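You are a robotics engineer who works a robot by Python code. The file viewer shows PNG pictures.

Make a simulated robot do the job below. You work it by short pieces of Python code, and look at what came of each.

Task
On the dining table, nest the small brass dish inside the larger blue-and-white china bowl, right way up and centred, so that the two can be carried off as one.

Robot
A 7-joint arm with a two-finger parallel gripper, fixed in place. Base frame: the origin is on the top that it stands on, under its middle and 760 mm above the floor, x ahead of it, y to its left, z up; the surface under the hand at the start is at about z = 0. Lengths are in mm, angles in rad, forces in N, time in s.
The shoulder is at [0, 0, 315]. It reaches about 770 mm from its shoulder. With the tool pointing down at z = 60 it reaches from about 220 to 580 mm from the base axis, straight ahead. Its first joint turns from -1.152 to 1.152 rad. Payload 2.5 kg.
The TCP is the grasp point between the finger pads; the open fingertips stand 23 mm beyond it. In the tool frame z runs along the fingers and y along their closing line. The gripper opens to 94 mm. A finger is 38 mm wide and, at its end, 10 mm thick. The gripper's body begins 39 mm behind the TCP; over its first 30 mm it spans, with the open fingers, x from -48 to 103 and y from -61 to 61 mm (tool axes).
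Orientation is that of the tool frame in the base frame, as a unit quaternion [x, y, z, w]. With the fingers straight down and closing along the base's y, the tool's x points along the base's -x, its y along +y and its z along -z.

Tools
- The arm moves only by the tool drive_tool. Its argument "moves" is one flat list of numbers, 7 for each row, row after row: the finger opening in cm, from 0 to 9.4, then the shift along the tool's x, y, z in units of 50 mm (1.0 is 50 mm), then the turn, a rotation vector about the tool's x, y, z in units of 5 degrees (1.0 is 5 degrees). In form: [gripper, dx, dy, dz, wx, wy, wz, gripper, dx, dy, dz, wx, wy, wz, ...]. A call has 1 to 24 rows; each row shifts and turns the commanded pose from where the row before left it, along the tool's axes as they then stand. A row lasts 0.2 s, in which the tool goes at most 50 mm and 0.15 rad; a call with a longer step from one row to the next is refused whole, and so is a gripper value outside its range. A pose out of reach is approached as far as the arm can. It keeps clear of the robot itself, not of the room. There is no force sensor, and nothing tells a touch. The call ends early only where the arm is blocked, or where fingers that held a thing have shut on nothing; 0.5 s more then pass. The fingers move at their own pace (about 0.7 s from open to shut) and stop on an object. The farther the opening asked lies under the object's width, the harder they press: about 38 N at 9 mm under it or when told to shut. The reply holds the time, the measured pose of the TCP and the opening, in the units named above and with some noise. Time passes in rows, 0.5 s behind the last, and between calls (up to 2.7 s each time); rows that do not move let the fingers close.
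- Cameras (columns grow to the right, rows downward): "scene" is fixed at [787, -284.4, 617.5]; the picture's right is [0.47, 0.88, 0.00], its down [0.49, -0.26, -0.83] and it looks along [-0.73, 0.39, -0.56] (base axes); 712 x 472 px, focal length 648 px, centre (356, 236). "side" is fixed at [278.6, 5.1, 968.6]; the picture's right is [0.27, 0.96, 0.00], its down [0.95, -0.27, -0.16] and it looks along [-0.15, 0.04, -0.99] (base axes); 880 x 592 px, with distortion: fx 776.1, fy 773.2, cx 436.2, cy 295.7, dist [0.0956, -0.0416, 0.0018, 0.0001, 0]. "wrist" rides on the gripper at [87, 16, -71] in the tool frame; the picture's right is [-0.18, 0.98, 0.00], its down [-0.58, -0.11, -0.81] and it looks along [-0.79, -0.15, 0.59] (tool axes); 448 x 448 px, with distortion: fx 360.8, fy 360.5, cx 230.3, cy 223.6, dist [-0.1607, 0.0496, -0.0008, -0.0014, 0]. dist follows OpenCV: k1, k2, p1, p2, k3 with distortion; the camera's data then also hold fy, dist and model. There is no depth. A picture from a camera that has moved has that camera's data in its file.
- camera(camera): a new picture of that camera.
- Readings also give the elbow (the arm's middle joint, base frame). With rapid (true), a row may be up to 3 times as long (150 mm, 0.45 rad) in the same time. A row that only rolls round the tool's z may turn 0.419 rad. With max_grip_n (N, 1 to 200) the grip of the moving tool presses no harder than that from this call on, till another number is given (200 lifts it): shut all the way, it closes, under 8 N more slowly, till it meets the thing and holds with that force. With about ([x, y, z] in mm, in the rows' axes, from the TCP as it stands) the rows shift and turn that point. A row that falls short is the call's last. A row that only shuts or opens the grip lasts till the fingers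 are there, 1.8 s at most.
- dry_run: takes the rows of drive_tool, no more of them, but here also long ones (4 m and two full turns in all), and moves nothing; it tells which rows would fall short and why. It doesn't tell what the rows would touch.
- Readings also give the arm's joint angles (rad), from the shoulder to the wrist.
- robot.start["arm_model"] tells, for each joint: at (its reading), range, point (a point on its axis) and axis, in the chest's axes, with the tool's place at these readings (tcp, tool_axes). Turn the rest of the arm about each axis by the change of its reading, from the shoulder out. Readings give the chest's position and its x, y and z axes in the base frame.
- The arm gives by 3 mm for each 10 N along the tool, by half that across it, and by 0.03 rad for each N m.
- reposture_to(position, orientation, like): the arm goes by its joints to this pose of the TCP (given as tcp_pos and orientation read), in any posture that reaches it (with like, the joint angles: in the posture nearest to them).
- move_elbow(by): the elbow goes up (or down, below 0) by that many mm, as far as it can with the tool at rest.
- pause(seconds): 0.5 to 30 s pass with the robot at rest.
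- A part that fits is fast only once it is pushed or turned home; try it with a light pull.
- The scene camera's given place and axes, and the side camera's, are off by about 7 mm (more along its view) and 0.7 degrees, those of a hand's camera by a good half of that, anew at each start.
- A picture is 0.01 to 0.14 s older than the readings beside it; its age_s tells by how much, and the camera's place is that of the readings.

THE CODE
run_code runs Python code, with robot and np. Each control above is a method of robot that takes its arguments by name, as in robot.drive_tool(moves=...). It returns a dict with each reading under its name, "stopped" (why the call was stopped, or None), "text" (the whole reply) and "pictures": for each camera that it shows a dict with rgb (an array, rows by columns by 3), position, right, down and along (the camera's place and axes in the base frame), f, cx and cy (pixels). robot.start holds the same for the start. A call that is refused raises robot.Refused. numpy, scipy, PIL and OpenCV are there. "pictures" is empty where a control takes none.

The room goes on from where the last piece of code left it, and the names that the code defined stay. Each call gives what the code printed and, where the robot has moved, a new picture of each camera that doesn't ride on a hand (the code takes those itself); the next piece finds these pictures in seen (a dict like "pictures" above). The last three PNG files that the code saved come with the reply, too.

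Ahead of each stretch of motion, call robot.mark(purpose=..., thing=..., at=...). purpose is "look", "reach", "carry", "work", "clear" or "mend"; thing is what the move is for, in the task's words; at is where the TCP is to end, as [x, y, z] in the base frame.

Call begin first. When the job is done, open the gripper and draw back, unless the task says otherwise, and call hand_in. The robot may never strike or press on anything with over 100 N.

Request:
begin()

```text
The code runs in /workdir/runs/start0.
t: 0.0
tcp_pos: [387.6, 59.6, 318.7]
orientation: [0.0, 1.0, 0.0, 0.0]
grip_width: 94.0
joint angles: [-0.141, 0.284, 0.012, 1.738, -0.003, 1.121, 0.155]
elbow: [109.7, 15.3, 594.3]
chest position: [-0.1, 0.1, 315.1]
chest axes: [[1.0, -0.0002, 0.0], [0.0002, 1.0, 0.0], [0.0, 0.0, 1.0]]
at 0 s; pictures: scene, side
```

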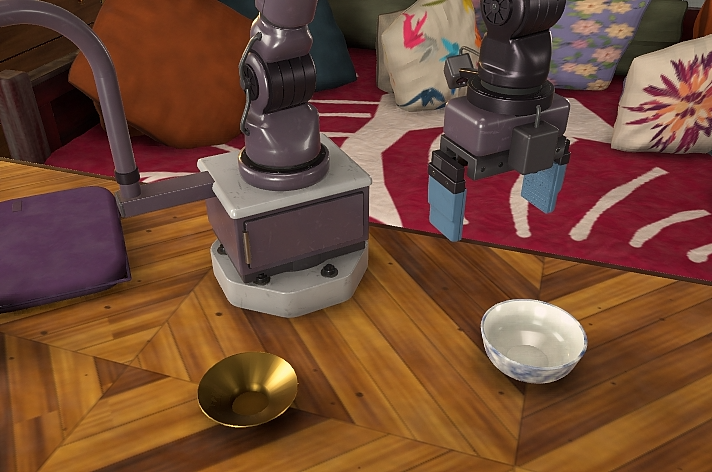

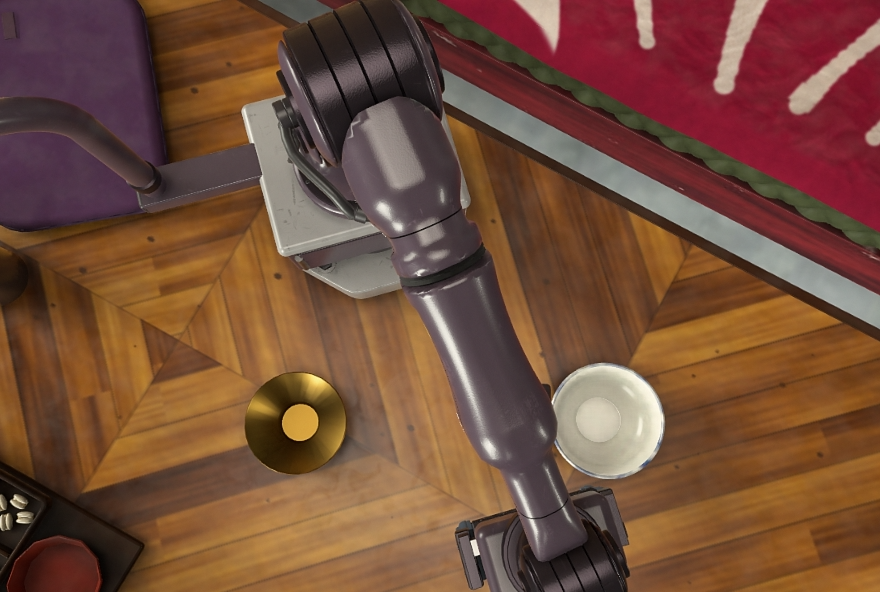

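```python
from PIL import Image
import cv2, json
st=robot.start
print(st.keys())
print(st['text'])
for k,p in st['pictures'].items():
    print(k,{a:(b if a!='rgb' else b.shape) for a,b in p.items()})
print(st['arm_model'])
def crop(img,box,s,name):
    im=Image.fromarray(img).crop(box); im=im.resize((im.width*s,im.height*s),Image.BICUBIC); im.save(name); return im
sc=st['pictures']['scene']; sd=st['pictures']['side']
a=crop(sc['rgb'],(180,335,320,445),6,'a.png'); b=crop(sc['rgb'],(465,285,605,395),6,'a.png')
c=crop(sd['rgb'],(225,355,365,495),6,'a.png'); d=crop(sd['rgb'],(540,350,680,490),6,'a.png')
m=Image.new('RGB',(1680,1500)); m.paste(a,(0,0)); m.paste(b,(840,0)); m.paste(c,(0,660)); m.paste(d,(840,660)); m.save('a.png')
w=robot.camera(camera='wrist')
print(w['text'])
wp=w['pictures']['wrist']
print({a:(b if a!='rgb' else b.shape) for a,b in wp.items()})
crop(wp['rgb'],(0,0,448,448),2,'w.png')
```

```text
dict_keys(['stopped', 'text', 't', 'tcp_pos', 'orientation', 'grip_width', 'joint angles', 'elbow', 'chest position', 'chest axes', 'pictures', 'arm_model'])
t: 0.0
tcp_pos: [387.6, 59.6, 318.7]
orientation: [0.0, 1.0, 0.0, 0.0]
grip_width: 94.0
joint angles: [-0.141, 0.284, 0.012, 1.738, -0.003, 1.121, 0.155]
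elbow: [109.7, 15.3, 594.3]
chest position: [-0.1, 0.1, 315.1]
chest axes: [[1.0, -0.0002, 0.0], [0.0002, 1.0, 0.0], [0.0, 0.0, 1.0]]
scene {'position': array([ 787. , -284.4,  617.5]), 'right': array([0.467 , 0.8842, 0.    ]), 'down': array([ 0.4944, -0.2611, -0.8291]), 'along': array([-0.7331,  0.3872, -0.5591]), 'f': 648.4, 'cx': 356.0, 'cy': 236.0, 'age_s': 0.038, 'rgb': (472, 712, 3)}
wrist {'position': array([301.6,  76.6, 389.3]), 'right': array([ 0.1844,  0.9828, -0.0015]), 'down': array([ 0.5818, -0.1079,  0.8062]), 'along': array([ 0.7922, -0.1496, -0.5917]), 'f': 360.8, 'cx': 230.3, 'cy': 223.6, 'fy': 360.5, 'dist': array([-0.1607,  0.0496, -0.0008, -0.0014,  0.    ]), 'model': 'radial', 'age_s': 0.04, 'rgb': (448, 448, 3)}
side {'position': array([278.6,   5.1, 968.6]), 'right': array([0.271 , 0.9626, 0.    ]), 'down': array([ 0.9509, -0.2678, -0.1551]), 'along': array([-0.1493,  0.042 , -0.9879]), 'f': 776.1, 'cx': 436.2, 'cy': 295.7, 'fy': 773.2, 'dist': array([ 0.0956, -0.0416,  0.0018,  0.0001,  0.    ]), 'model': 'radial', 'age_s': 0.08, 'rgb': (592, 880, 3)}
{'at': [-0.14224, 0.28379, 0.01169, 1.73782, -0.00367, 1.1198, 0.15516], 'range': [[-1.11701, 1.11701], [-1.46608, 2.05949], [-2.56563, 2.56563], [0.03491, 2.56563], [-2.86234, 2.86234], [-2.00713, 2.00713], [-3.00197, 3.00197]], 'point': [[0.0, 0.0, -115.0], [0.0, 0.0, 0.0], [25.0, 3.6, 86.4], [109.1, 15.9, 280.3], [206.3, 31.0, 263.1], [387.7, 59.4, 174.2], [387.7, 59.4, 110.2]], 'axis': [[0.0, 0.0, -1.0], [-0.1417, 0.9899, 0.0], [0.2772, 0.0397, 0.96], [-0.1528, 0.9883, 0.0033], [0.8893, 0.1389, -0.4358], [-0.1543, 0.988, 0.0], [0.0, 0.0, -1.0]], 'slides': [False, False, False, False, False, False, False], 'tcp': [387.7, 59.4, 3.2], 'tool_axes': [[-1.0, 0.0001, 0.0], [0.0001, 1.0, 0.0], [0.0, 0.0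, -1.0]]}
taken
{'position': array([301.6,  76.6, 389.3]), 'right': array([ 0.1844,  0.9828, -0.0015]), 'down': array([ 0.5818, -0.1079,  0.8062]), 'along': array([ 0.7922, -0.1496, -0.5917]), 'f': 360.8, 'cx': 230.3, 'cy': 223.6, 'fy': 360.5, 'dist': array([-0.1607,  0.0496, -0.0008, -0.0014,  0.    ]), 'model': 'radial', 'age_s': 0.04, 'rgb': (448, 448, 3)}
at 0 s; pictures: a.png, w.png
```

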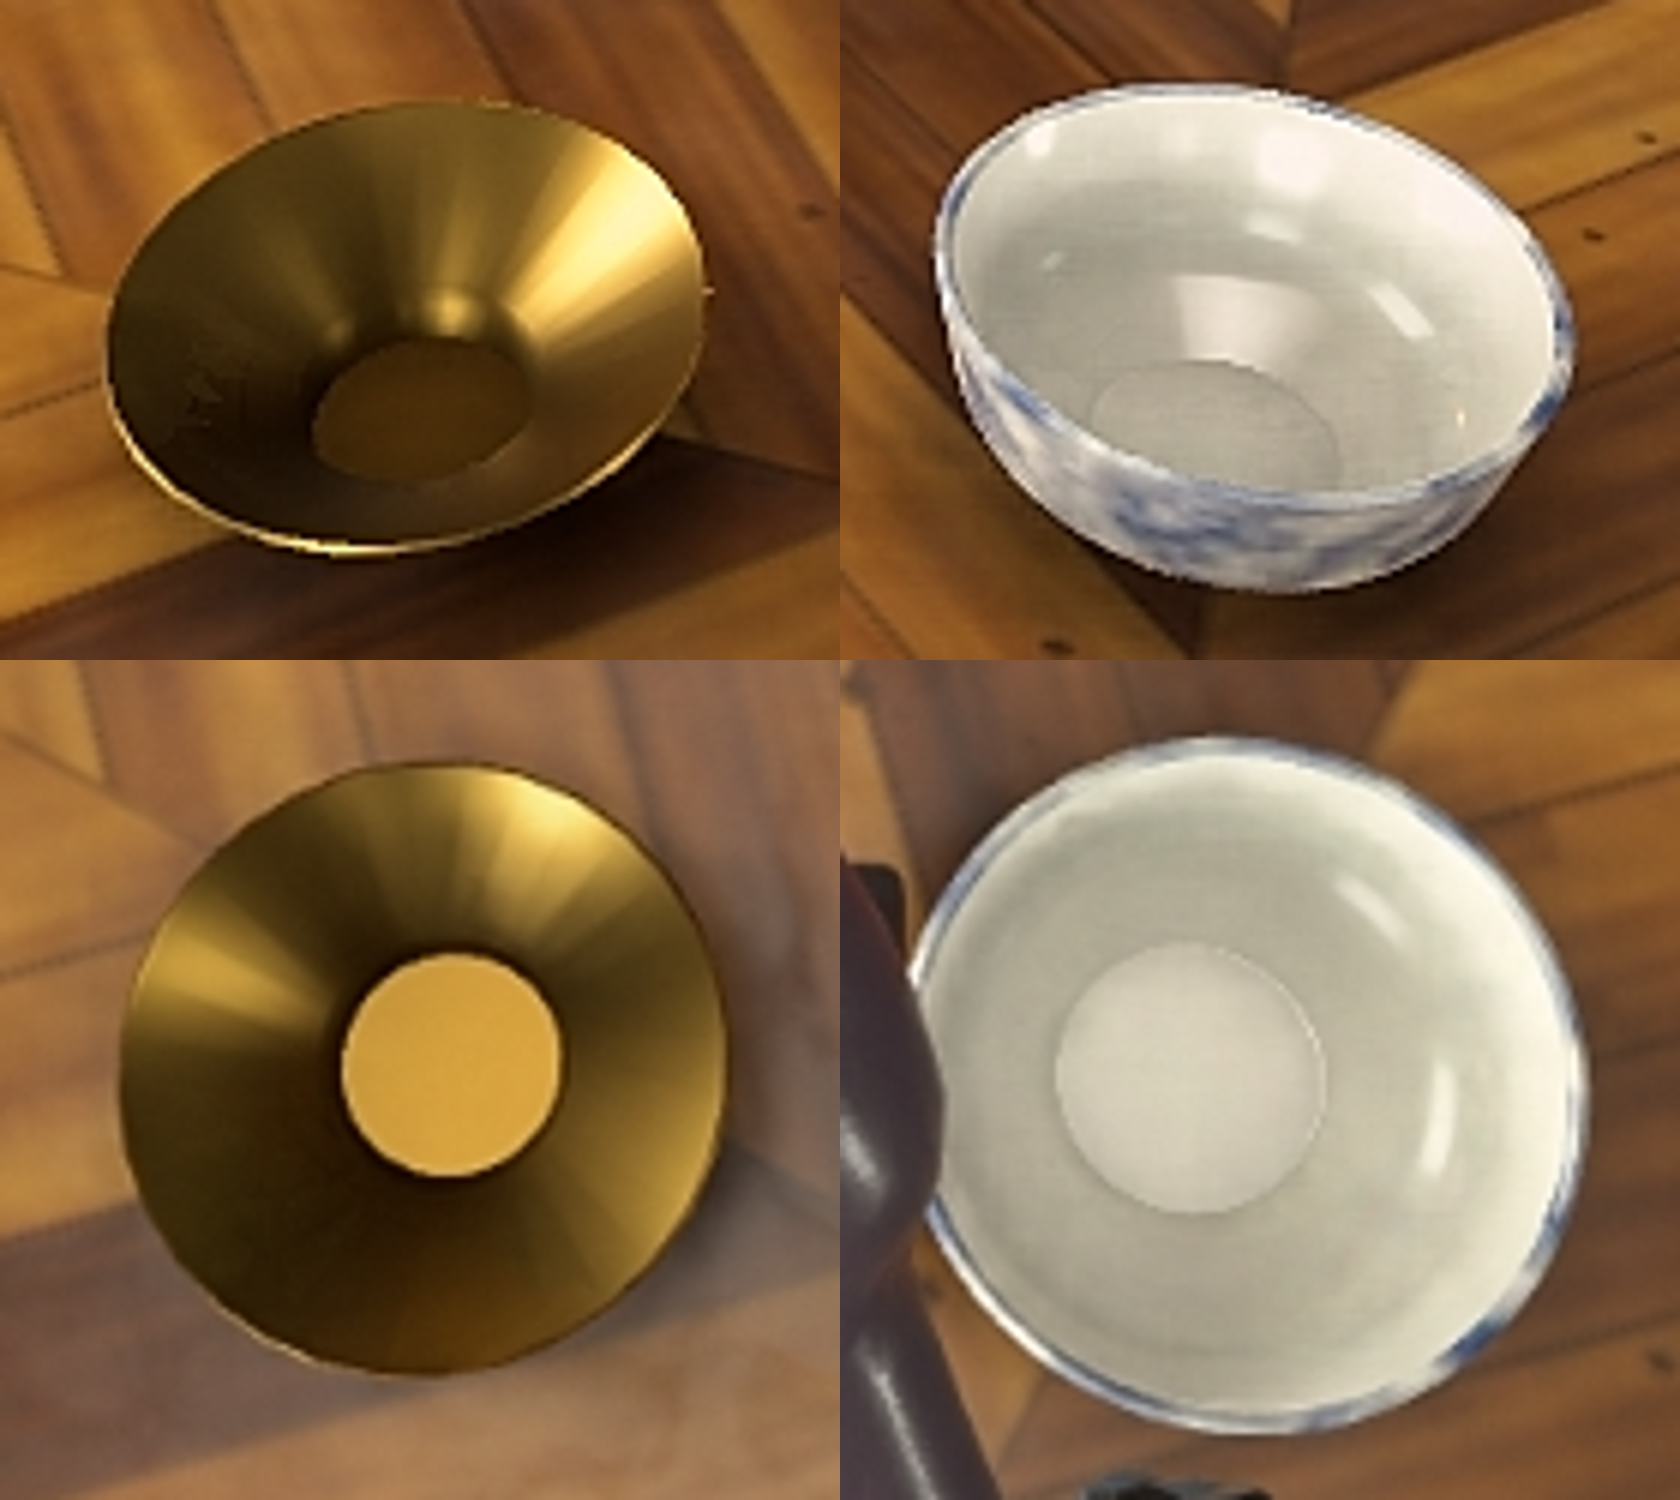

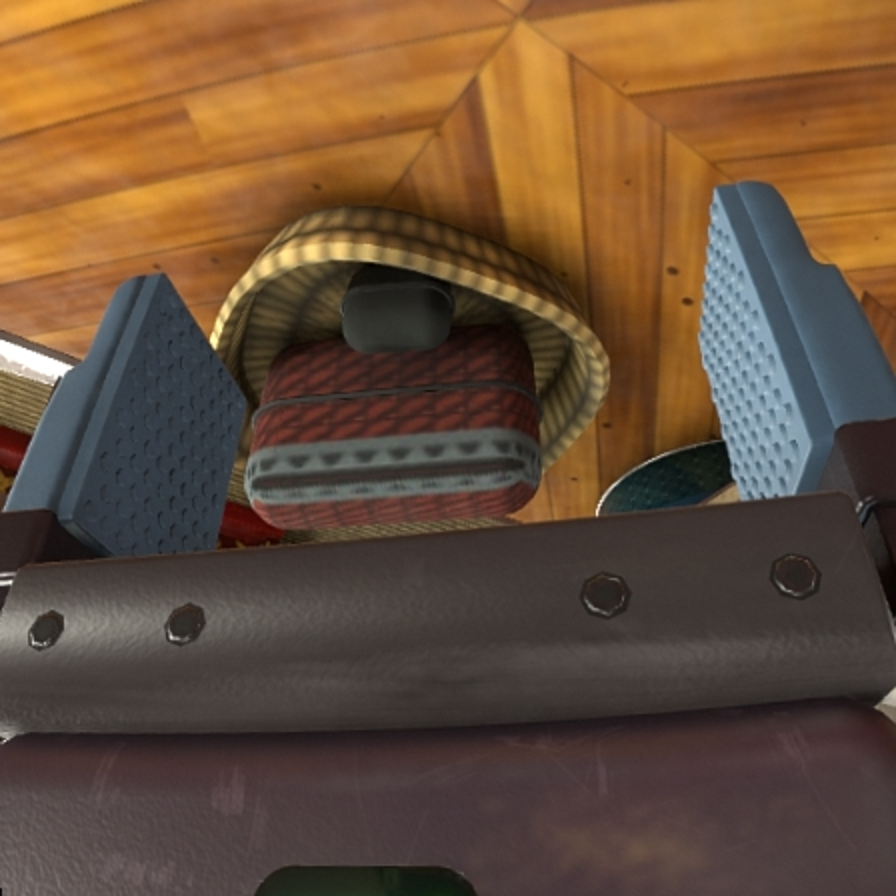

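```python
from scipy.optimize import least_squares
from scipy.spatial.transform import Rotation as Rot
from scipy.ndimage import map_coordinates, gaussian_filter
def proj(c,P):
    P=np.atleast_2d(P)-c['position']
    x=P@c['right']/(P@c['along']); y=P@c['down']/(P@c['along'])
    if 'dist' in c:
        k1,k2,p1,p2,k3=c['dist']; r2=x*x+y*y; g=1+k1*r2+k2*r2**2+k3*r2**3
        x,y=x*g+2*p1*x*y+p2*(r2+2*x*x), y*g+p1*(r2+2*y*y)+2*p2*x*y
    return np.c_[c['f']*x+c['cx'], c.get('fy',c['f'])*y+c['cy']]
def ray(c,uv):
    uv=np.atleast_2d(np.array(uv,float))
    K=np.array([[c['f'],0,c['cx']],[0,c.get('fy',c['f']),c['cy']],[0,0,1]])
    n=cv2.undistortPoints(uv.reshape(-1,1,2),K,np.array(c.get('dist',np.zeros(5)),float)).reshape(-1,2)
    d=n[:,:1]*c['right']+n[:,1:]*c['down']+c['along']
    return d/np.linalg.norm(d,axis=1,keepdims=True)
def onz(c,uv,z):
    d=ray(c,uv); t=(z-c['position'][2])/d[:,2]
    return c['position']+d*t[:,None]
def px(pts,off,org,s=6): return (np.array(pts,float)-off)/s+org-0.5
D_sc=px([(106,355),(130,270),(200,185),(300,128),(450,98),(560,112),(650,165),(703,280),(685,380),(630,455),(520,522),(370,553),(260,538),(170,488),(120,425)],(0,0),(180,335))
D_sd=px([(120,1075),(150,935),(235,825),(330,772),(430,759),(540,780),(650,860),(710,960),(729,1070),(700,1200),(620,1305),(520,1362),(420,1377),(300,1355),(200,1280),(140,1185)],(0,660),(225,355))
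Df_sc=px([(312,430),(345,370),(430,338),(500,350),(531,395),(500,450),(400,485),(335,470)],(0,0),(180,335))
Df_sd=px([(342,1068),(375,985),(452,953),(530,985),(561,1060),(530,1142),(450,1177),(372,1145)],(0,660),(225,355))
B_sc=px([(935,250),(965,165),(1050,105),(1170,82),(1300,95),(1420,143),(1520,225),(1576,340),(1550,425),(1470,485),(1330,510),(1200,492),(1080,448),(990,375),(945,305)],(840,0),(465,285))
B_sd=px([(912,975),(975,865),(1090,772),(1235,735),(1380,768),(1500,860),(1570,985),(1589,1090),(1560,1235),(1480,1350),(1370,1415),(1250,1436),(1110,1405),(1000,1325),(930,1220)],(840,660),(540,350))
Bf_sc=px([(1090,415),(1115,378),(1190,359),(1270,378),(1325,425),(1340,470)],(840,0),(465,285))
Bf_sd=px([(1055,1078),(1095,982),(1190,942),(1285,980),(1327,1078),(1288,1173),(1192,1214),(1095,1175)],(840,660),(540,350))
def fitc(obs,x0):
    def res(p):
        return np.concatenate([np.linalg.norm(onz(c,uv,p[2])[:,:2]-p[:2],axis=1)-p[3] for c,uv in obs])
    r=least_squares(res,x0); return r.x.round(1), np.sqrt(np.mean(r.fun**2)).round(2)
def fit1(c,uv,z):
    P=onz(c,uv,z)[:,:2]
    r=least_squares(lambda p:np.linalg.norm(P-p[:2],axis=1)-p[2],[*P.mean(0),50]); return r.x.round(1), np.sqrt(np.mean(r.fun**2)).round(2)
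for n,a,b in [('dish',D_sc,D_sd),('dishfloor',Df_sc,Df_sd),('bowl',B_sc,B_sd),('bowlfloor',Bf_sc,Bf_sd)]:
    f=fitc([(sc,a),(sd,b)],[300,0,30,50]); print(n,f)
    for z in [0,20,40,60,80]:
        print('   ',z,fit1(sc,a,z),fit1(sd,b,z))
```

```text
dish (array([ 240.6, -150.8,   31.3,   60.1]), np.float64(4.86))
    0 (array([ 214.6, -137.1,   63.2]), np.float64(0.6)) (array([ 236.5, -162.3,   62.1]), np.float64(0.8))
    20 (array([ 233.2, -141.9,   61.2]), np.float64(0.58)) (array([ 237.3, -158.9,   60.8]), np.float64(0.79))
    40 (array([ 251.7, -146.6,   59.1]), np.float64(0.56)) (array([ 238.2, -155.4,   59.6]), np.float64(0.77))
    60 (array([ 270.2, -151.4,   57.1]), np.float64(0.54)) (array([ 239.1, -152. ,   58.3]), np.float64(0.75))
    80 (array([ 288.8, -156.2,   55. ]), np.float64(0.52)) (array([ 239.9, -148.5,   57. ]), np.float64(0.74))
dishfloor (array([114109.9, 255149.8,    717.6, 279428.4]), np.float64(3.43))
    0 (array([ 241.5, -144.4,   21. ]), np.float64(1.1)) (array([ 238. , -157.2,   22.4]), np.float64(0.2))
    20 (array([ 259.2, -149. ,   20.3]), np.float64(1.06)) (array([ 238.8, -153.8,   22. ]), np.float64(0.2))
    40 (array([ 276.9, -153.5,   19.7]), np.float64(1.03)) (array([ 239.7, -150.5,   21.5]), np.float64(0.19))
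    60 (array([ 294.5, -158. ,   19. ]), np.float64(0.99)) (array([ 240.5, -147.1,   21. ]), np.float64(0.19))
    80 (array([ 312.2, -162.6,   18.3]), np.float64(0.96)) (array([ 241.4, -143.8,   20.6]), np.float64(0.19))
bowl (array([338.6, 200.9,  50.4,  66.3]), np.float64(5.31))
    0 (array([304. , 250.2,  72.8]), np.float64(0.51)) (array([337. , 205.2,  69.9]), np.float64(0.63))
    20 (array([319.6, 232.9,  70.4]), np.float64(0.49)) (array([335.8, 201.1,  68.5]), np.float64(0.61))
    40 (array([335.3, 215.6,  68.1]), np.float64(0.48)) (array([334.6, 197. ,  67. ]), np.float64(0.6))
    60 (array([350.9, 198.3,  65.7]), np.float64(0.46)) (array([333.4, 192.8,  65.6]), np.float64(0.59))
    80 (array([366.6, 180.9,  63.3]), np.float64(0.44)) (array([332.2, 188.7,  64.2]), np.float64(0.58))
bowlfloor (array([337.8, 200.9,  -0.7,  28.6]), np.float64(5.3))
    0 (array([341.3, 207.8,  27.2]), np.float64(0.15)) (array([333.5, 195.3,  27.4]), np.float64(0.47))
    20 (array([355.7, 191.8,  26.3]), np.float64(0.14)) (array([332.3, 191.4,  26.9]), np.float64(0.46))
    40 (array([370.1, 175.9,  25.5]), np.float64(0.14)) (array([331.2, 187.5,  26.3]), np.float64(0.45))
    60 (array([384.6, 160. ,  24.6]), np.float64(0.13)) (array([330.1, 183.5,  25.7]), np.float64(0.44))
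    80 (array([399. , 144. ,  23.7]), np.float64(0.13)) (array([328.9, 179.6,  25.2]), np.float64(0.43))
at 0 s; pictures: none, as the robot has not moved
```

```python
def avgpic(cam,n=6):
    ps=[robot.camera(camera=cam)['pictures'][cam] for _ in range(n)]
    p=dict(ps[0]); p['rgb']=np.mean([q['rgb'].astype(float) for q in ps],0).round().astype(np.uint8)
    for k in ['position','right','down','along']: p[k]=np.mean([q[k] for q in ps],0)
    return p
S0={k:avgpic(k) for k in ['scene','side','wrist']}
def ortho(c,x0=-100,x1=750,y0=-500,y1=550,res=1.0,z=0):
    X,Y=np.meshgrid(np.arange(x0,x1,res),np.arange(y0,y1,res),indexing='ij')
    P=np.c_[X.ravel(),Y.ravel(),np.full(X.size,z)]
    uv=proj(c,P); Q=P-c['position']; cs=(Q@c['along'])/np.linalg.norm(Q,axis=1); uv[cs<0.65]=-10
    uv=uv.reshape(*X.shape,2).astype(np.float32)
    return cv2.remap(c['rgb'],uv[...,0],uv[...,1],cv2.INTER_CUBIC)
Image.fromarray(ortho(S0['scene'])).save('o1.png'); Image.fromarray(ortho(S0['side'])).save('o2.png')
crop(S0['scene']['rgb'],(400,80,600,260),6,'g.png')
```

```text
at 0 s; pictures: o1.png, o2.png, g.png
```

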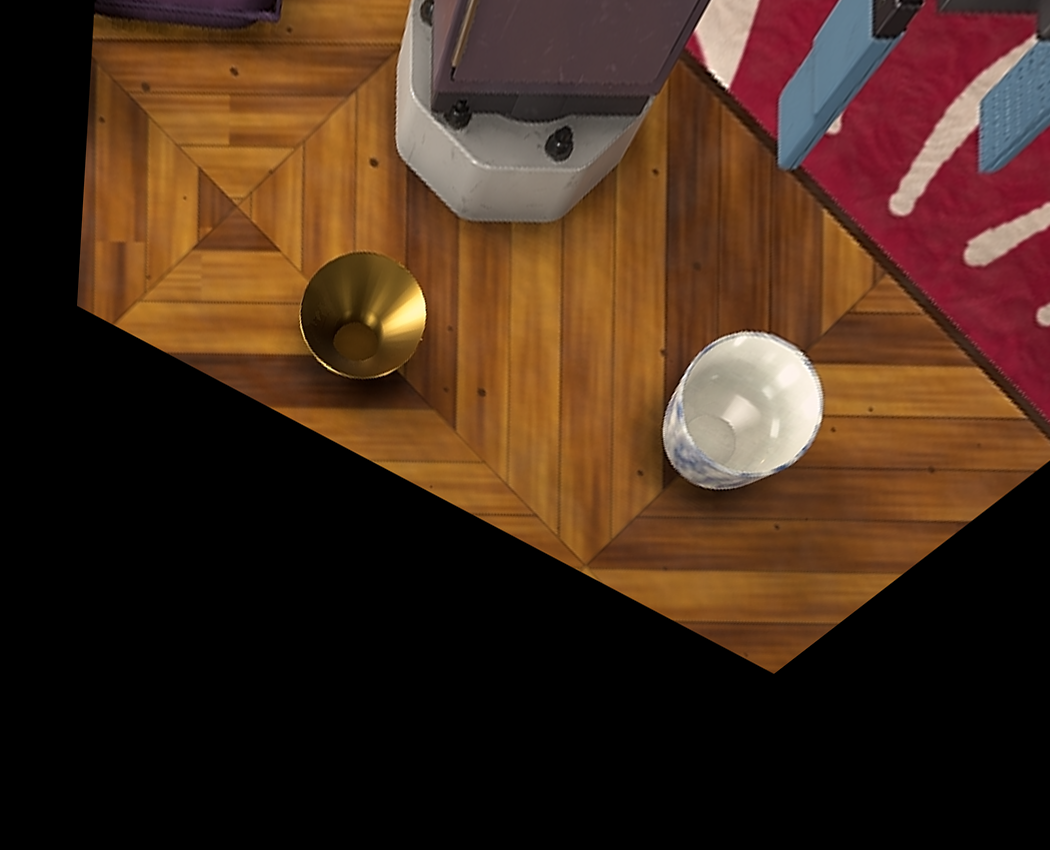

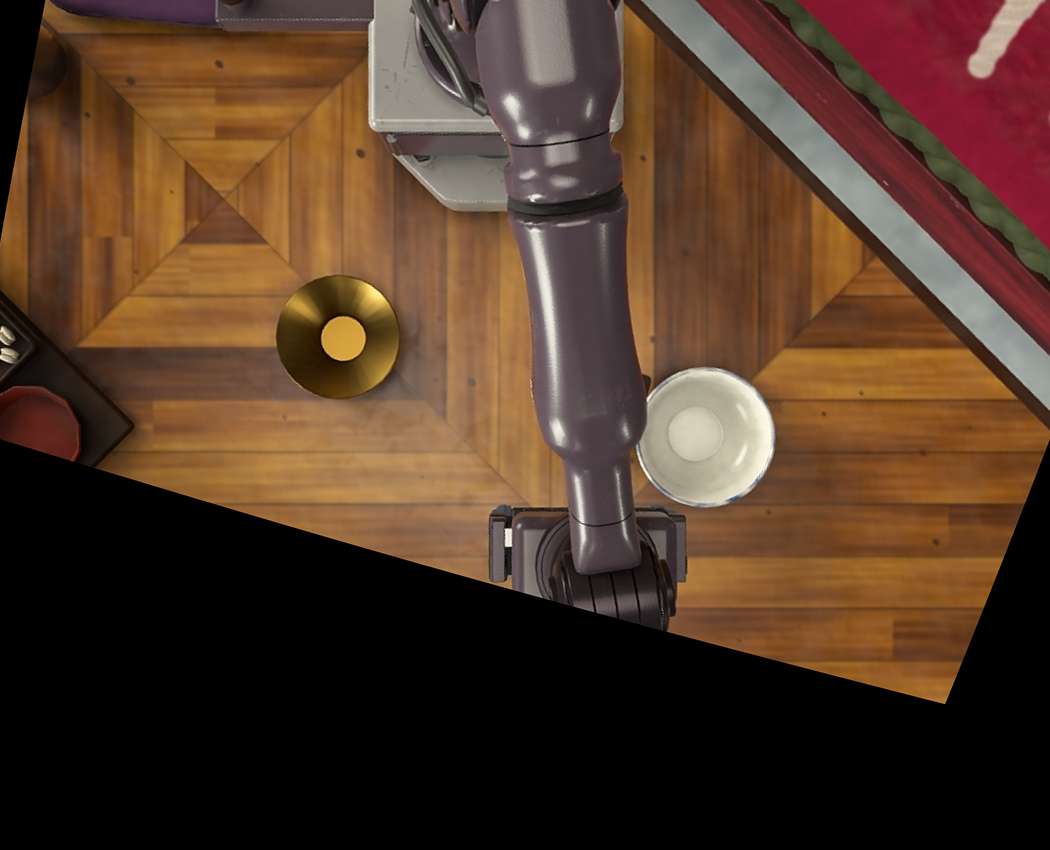

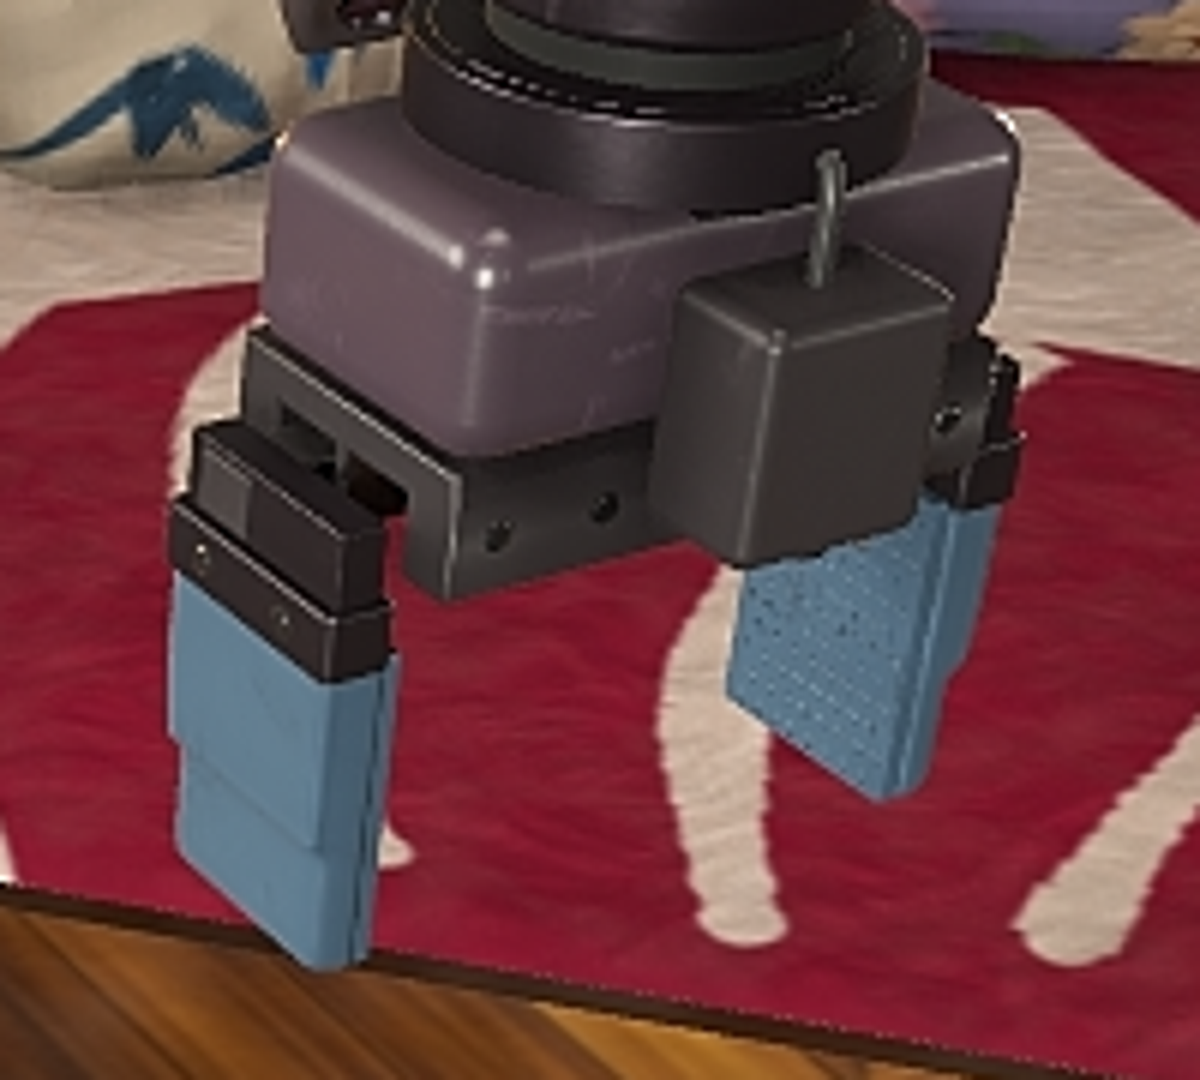

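```python
kn=[((234,71),(219,64)),((146,87),(131,81)),((374,162),(360,153)),((655,171),(643,158)),((662,352),(652,339)),((481,392),(471,382)),((871,409),(862,394)),((931,469),(924,453)),((777,526),(769,512)),((185,198),(171,191)),((148,277),(136,271)),((102,119),(87,114)),((946,429),(937,412)),((238,203),(224,196))]
def patch(c,x,y,h,res=0.5):
    o=ortho(c,x-h,x+h+res/2,y-h,y+h+res/2,res).astype(np.float32)
    g=np.log(o[...,:2].mean(2)+5); return (gaussian_filter(g,1.6)-gaussian_filter(g,8)).astype(np.float32)
def match(c1,p1,c2,p2,h=11,s=4,res=0.5):
    a=patch(c1,*p1,h,res); b=patch(c2,*p2,h+s,res)
    r=cv2.matchTemplate(b,a,cv2.TM_CCOEFF_NORMED); i,j=np.unravel_index(r.argmax(),r.shape)
    di=dj=0
    if 0<i<r.shape[0]-1 and 0<j<r.shape[1]-1:
        di=0.5*(r[i-1,j]-r[i+1,j])/(r[i-1,j]-2*r[i,j]+r[i+1,j]); dj=0.5*(r[i,j-1]-r[i,j+1])/(r[i,j-1]-2*r[i,j]+r[i,j+1])
    return np.array([p2[0]+(i+di)*res-s,p2[1]+(j+dj)*res-s]),r.max()
KN=[]
for a,b in kn:
    p1=np.array([a[1]-100,a[0]-500.]); p2=np.array([b[1]-100,b[0]-500.])
    q,s=match(S0['scene'],p1,S0['side'],p2); print(p1,(q-p1).round(1),round(s,2))
    KN.append((proj(S0['scene'],[*p1,0])[0],proj(S0['side'],[*q,0])[0]))
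KN=np.array(KN)
def overlay(c,polys,box,s,name,img=None):
    im=np.array(Image.fromarray(c['rgb'] if img is None else img).crop(box).resize(((box[2]-box[0])*s,(box[3]-box[1])*s),Image.BICUBIC))
    for P,col in polys:
        uv=(proj(c,P)+0.5-box[:2])*s-0.5
        cv2.polylines(im,[np.round(uv*16).astype(np.int32)],False,col,1,cv2.LINE_AA,4)
    if name: Image.fromarray(im).save(name)
    return im
def fingers(p,R,w):
    out=[]
    for sg in (-1,1):
        y0=sg*w/2; y1=sg*(w/2+10)
        L=np.array([[-19,y0,-10],[-19,y0,23],[19,y0,23],[19,y0,-10],[19,y0,23],[19,y1,23],[19,y1,5],[19,y1,23],[-19,y1,23],[-19,y1,5],[-19,y1,23],[-19,y0,23]])
        out.append((p+L@R.T,(0,255,0)))
    return out
p0=np.array(st['tcp_pos']); R0=Rot.from_quat(st['orientation']).as_matrix()
overlay(S0['scene'],fingers(p0,R0,94),(410,140,590,260),8,'g.png')
overlay(S0['wrist'],fingers(p0,R0,94),(0,0,448,448),3,'w.png')
a=crop(S0['scene']['rgb'],(185,120,385,330),5,'a.png'); b=crop(S0['side']['rgb'],(230,90,490,310),4,'a.png')
m=Image.new('RGB',(2040,1050)); m.paste(a,(0,0)); m.paste(b,(1000,0)); m.save('a.png')
```

```text
[ -29. -266.] [ -7.5 -15. ] 0.98
[ -13. -354.] [ -5.9 -15.1] 0.98
[  62. -126.] [ -9.3 -13.4] 0.99
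[ 71. 155.] [-13.4 -12.1] 0.87
[252. 162.] [-13.1 -10.4] 0.98
[292. -19.] [-10.2 -10. ] 0.98
[309. 371.] [-16.3  -9.4] 0.94
[369. 431.] [-17.3  -8.8] 0.97
[426. 277.] [-14.8  -8.2] 0.97
[  98. -315.] [ -6.  -12.5] 0.66
[ 177. -352.] [ -5.3 -12. ] 0.95
[  19. -398.] [ -5.1 -14.6] 0.98
[329. 446.] [-17.4  -8.9] 0.94
[ 103. -262.] [ -6.8 -13.2] 0.97
at 0 s; pictures: g.png, w.png
```

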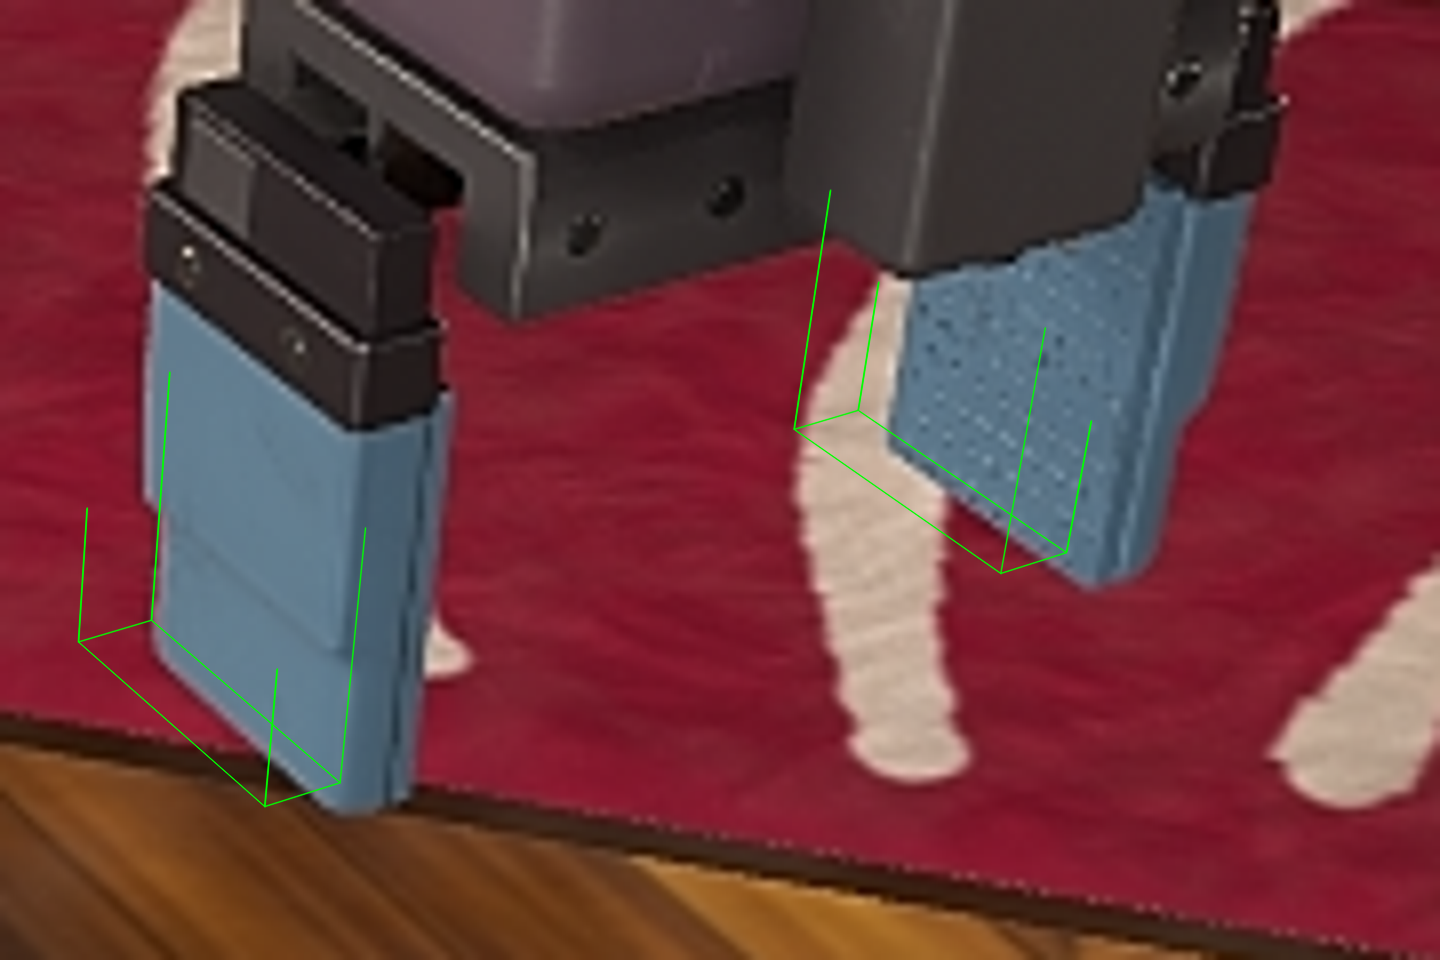

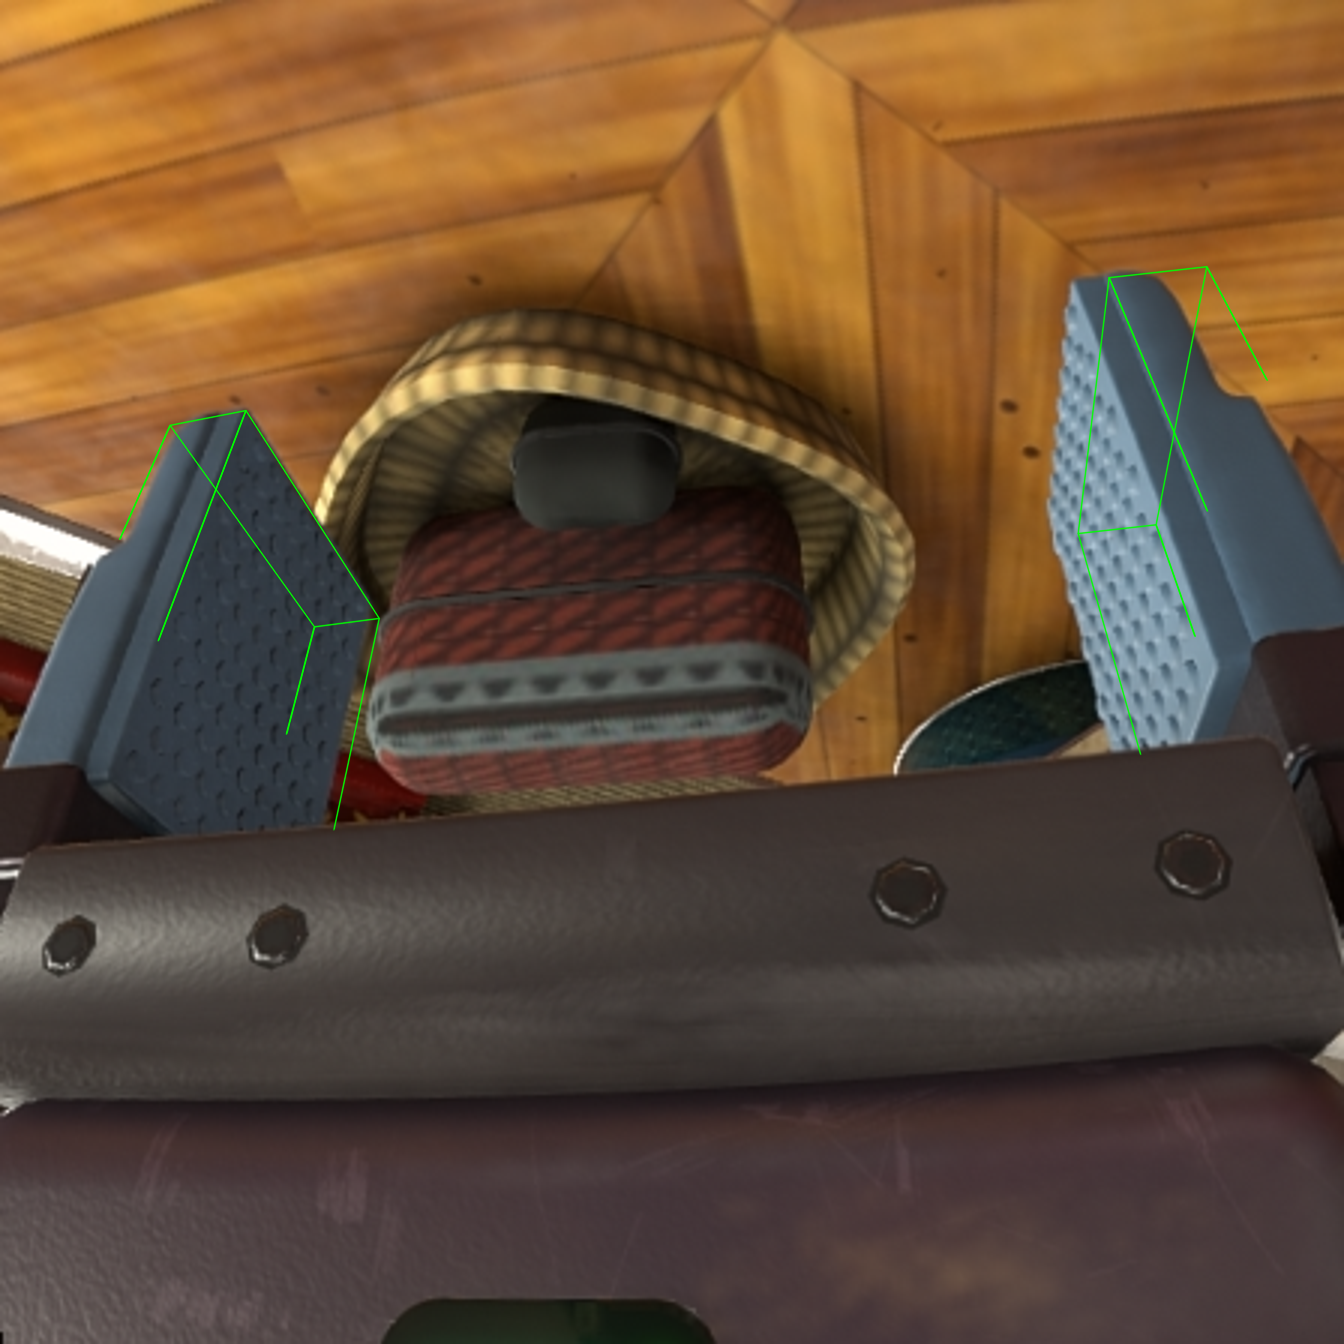

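```python
def adj(c,d):
    c=dict(c); Rm=Rot.from_rotvec(d[3:6]).as_matrix()
    c['position']=c['position']+d[:3]
    for k in ['right','down','along']: c[k]=Rm@c[k]
    return c
w0=S0['wrist']
WT=dict(w0); WT['position']=R0.T@(w0['position']-p0)
for k in ['right','down','along']: WT[k]=R0.T@w0[k]
print({k:WT[k] for k in ['position','right','down','along']})
def wcam(wt,p,R,rgb=None):
    c=dict(wt); c['position']=p+R@wt['position']
    for k in ['right','down','along']: c[k]=R@wt[k]
    if rgb is not None: c['rgb']=rgb
    return c
Fsc_T=np.array([[19,-57,23],[-19,-57,23],[-19,-47,23],[19,47,23],[-19,47,23],[-19,57,23.]])
Fsc_uv=px([(152,658),(342,822),(412,798),(886,445),(1093,592),(1152,572)],(0,0),(410,140),8)
Fw_T=np.array([[19,-47,23],[-19,-47,23],[19,47,23],[-19,47,23.]])
Fw_uv=px([(246,411),(372,612),(1073,281),(1048,520)],(0,0),(0,0),3)
Sw_uv=px([(69,944),(277,936),(908,892),(1193,864)],(0,0),(0,0),3)
Ssc_uv=px([(585,235),(727,196),(1184,78)],(0,0),(410,140),8)
WK=[]  # (wrist uv, p, R, other cam, uv)
def cams(x): return adj(S0['scene'],x[:6]),adj(S0['side'],x[6:12]),adj(WT,x[12:18])
def ba(x):
    a,b,w=cams(x); xs,y1,y2,zs,dw=x[18:23]
    r=[x[0:3]/5,x[3:6]/0.008,x[6:9]/5,x[9:12]/0.008,x[12:15]/2.5,x[15:18]/0.005,[dw/1.0]]
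    r.append(((onz(a,KN[:,0],0)-onz(b,KN[:,1],0))[:,:2]/0.4).ravel())
    f=lambda T:T+np.c_[0*T[:,0],np.sign(T[:,1])*dw,0*T[:,0]]
    r.append(((proj(a,p0+f(Fsc_T)@R0.T)-Fsc_uv)/1.0).ravel())
    r.append(((proj(w,f(Fw_T))-Fw_uv)/2).ravel())
    r.append(((proj(w,np.array([[xs,-y1,zs],[xs,-y2,zs],[xs,y2,zs],[xs,y1,zs]]))-Sw_uv)/1).ravel())
    r.append(((proj(a,p0+np.array([[-xs,-y1,zs],[-xs,-y2,zs],[-xs,y1,zs]])@R0.T)-Ssc_uv)/1).ravel())
    for uv,p,R,k,uv2 in WK:
        r.append((onz(wcam(w,p,R),uv,0)-onz(a if k=='scene' else b,uv2,0))[0,:2]/1.0)
    return np.concatenate(r)
x0=np.r_[np.zeros(18),28,42,26,-46,0]
r=least_squares(ba,x0,loss='soft_l1',x_scale='jac'); X=r.x
np.set_printoptions(suppress=True,precision=3,linewidth=160)
print(X); print(r.fun.round(1))
CS,CD,CW=cams(X)
for n,a,b,g in [('dish',D_sc,D_sd,[240,-150,30,60]),('dishfloor',Df_sc,Df_sd,[240,-150,3,22]),('bowl',B_sc,B_sd,[338,200,55,66]),('bowlfloor',Bf_sc,Bf_sd,[338,200,5,27])]:
    print(n,fitc([(CS,a),(CD,b)],g))
oo=[ortho(c,400,700,-150,450,0.6) for c in (CS,CD,wcam(CW,p0,R0))]
Image.fromarray(np.vstack(oo)).save('o1.png')
```

```text
{'position': array([ 86. ,  17. , -70.6]), 'right': array([-0.1844,  0.9828,  0.0015]), 'down': array([-0.5818, -0.1079, -0.8062]), 'along': array([-0.7922, -0.1496,  0.5917])}
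[ -3.064  -1.937  -2.134   0.003   0.002   0.012  -0.933   0.186  -0.868   0.003  -0.005  -0.001   3.497   2.826  -5.683  -0.001   0.001  -0.     26.005
  39.466  21.666 -47.72    0.671]
[-0.6 -0.4 -0.4  0.3  0.2  1.5 -0.2  0.  -0.2  0.4 -0.6 -0.2  1.4  1.1 -2.3 -0.1  0.3 -0.1  0.7  0.1  0.2 -0.2  0.3  0.3  0.3 -0.6 -0.8  0.   0.3  0.  -0.
  0.   0.1  0.3  0.2 -0.  -0.  -0.1 -1.7  0.1 -0.   0.1  0.1 -0.1 -0.3 -0.1  0.5 -0.  -0.5 -0.3 -0.1  0.4 -0.  -0.5 -0.1 -0.3 -0.2  0.6 -0.3 -0.  -0.5  0.2
 -0.8 -0.2 -0.3  0.3  0.6 -0.   0.3  0.  -0.  -0.   0.1 -0.  -0.1  0.1  0.3 -0.1  0.6 -0.1  0.3]
dish (array([ 241.3, -152.5,   34.1,   59.8]), np.float64(0.72))
dishfloor (array([ 241.6, -152.6,    5.5,   21.5]), np.float64(1.06))
bowl (array([337.2, 197. ,  54.8,  66.2]), np.float64(0.58))
bowlfloor (array([336.6, 197.1,   6.5,  27.2]), np.float64(0.52))
at 0 s; pictures: o1.png
```

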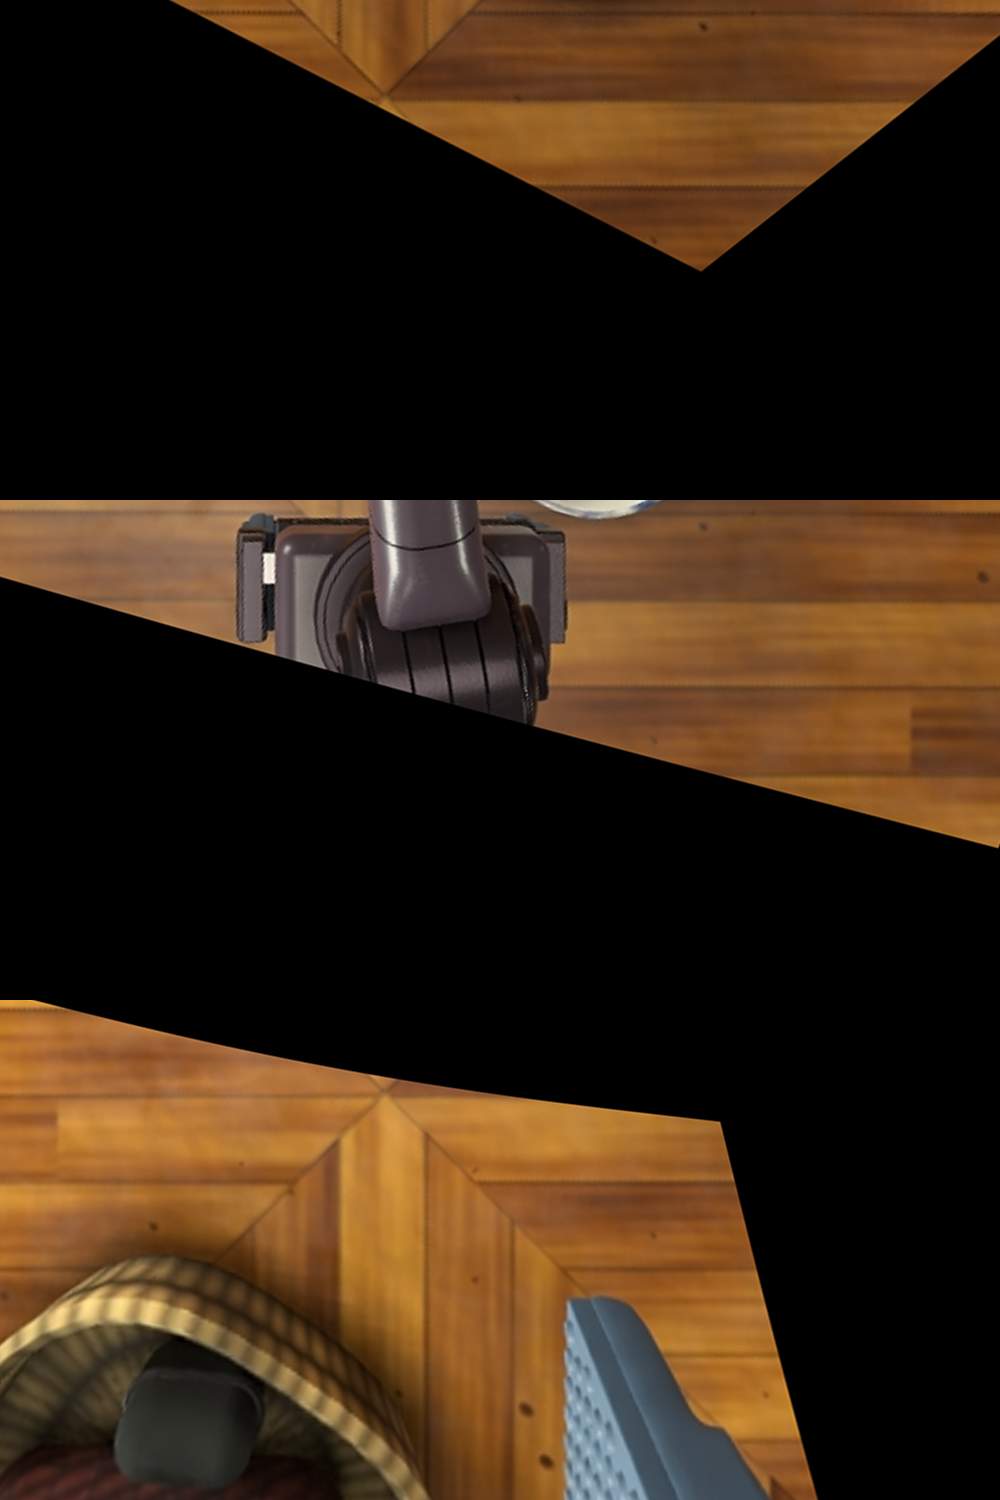

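```python
def circ(c,r,z,n=120):
    t=np.linspace(0,2*np.pi,n); return np.c_[c[0]+r*np.cos(t),c[1]+r*np.sin(t),np.full(n,z)]
BC=np.array([337.0,197.0]); DC=np.array([241.4,-152.5])
sil=px([(945,320),(951,355),(965,405),(1000,467),(1050,520),(1120,562),(1200,585),(1290,593),(1370,584),(1440,560),(1490,515),(1530,460)],(840,0),(465,285))
from scipy.interpolate import splprep, splev
tck,_=splprep(sil.T,s=0.1); silf=np.array(splev(np.linspace(0,1,200),tck)).T
prof=[]
for z in range(0,56,4):
    d=np.linalg.norm(onz(CS,silf,z)[:,:2]-BC,axis=1); prof.append((z,d.min())); print(z,d[:110].min().round(1),d[:110].argmin(),d[110:].min().round(1),d[110:].argmin()+110)
a=overlay(CS,[(circ(BC,66.2,54.8),(255,0,0)),(circ(BC,62.5,54.8),(0,255,0))],(470,290,600,392),10,None)
b=overlay(CD,[(circ(BC,66.2,54.8),(255,0,0)),(circ(BC,62.5,54.8),(0,255,0))],(543,356,673,486),10,'b.png')
crop(CS['rgb'],(470,290,600,392),10,'a.png')
crop(CS['rgb'],(185,340,315,442),10,'c.png')
```

```text
0 36.3 103 36.4 110
4 40.3 105 40.3 110
8 44.3 108 44.3 110
12 48.2 109 48.2 113
16 52.2 109 52.1 121
20 56.1 34 55.8 130
24 58.0 25 59.3 140
28 59.5 17 60.9 184
32 60.8 10 62.0 189
36 61.7 4 63.0 194
40 62.5 0 63.9 199
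44 63.5 0 64.9 199
48 64.8 0 66.1 199
52 66.4 0 67.7 199
at 0 s; pictures: b.png, a.png, c.png
```

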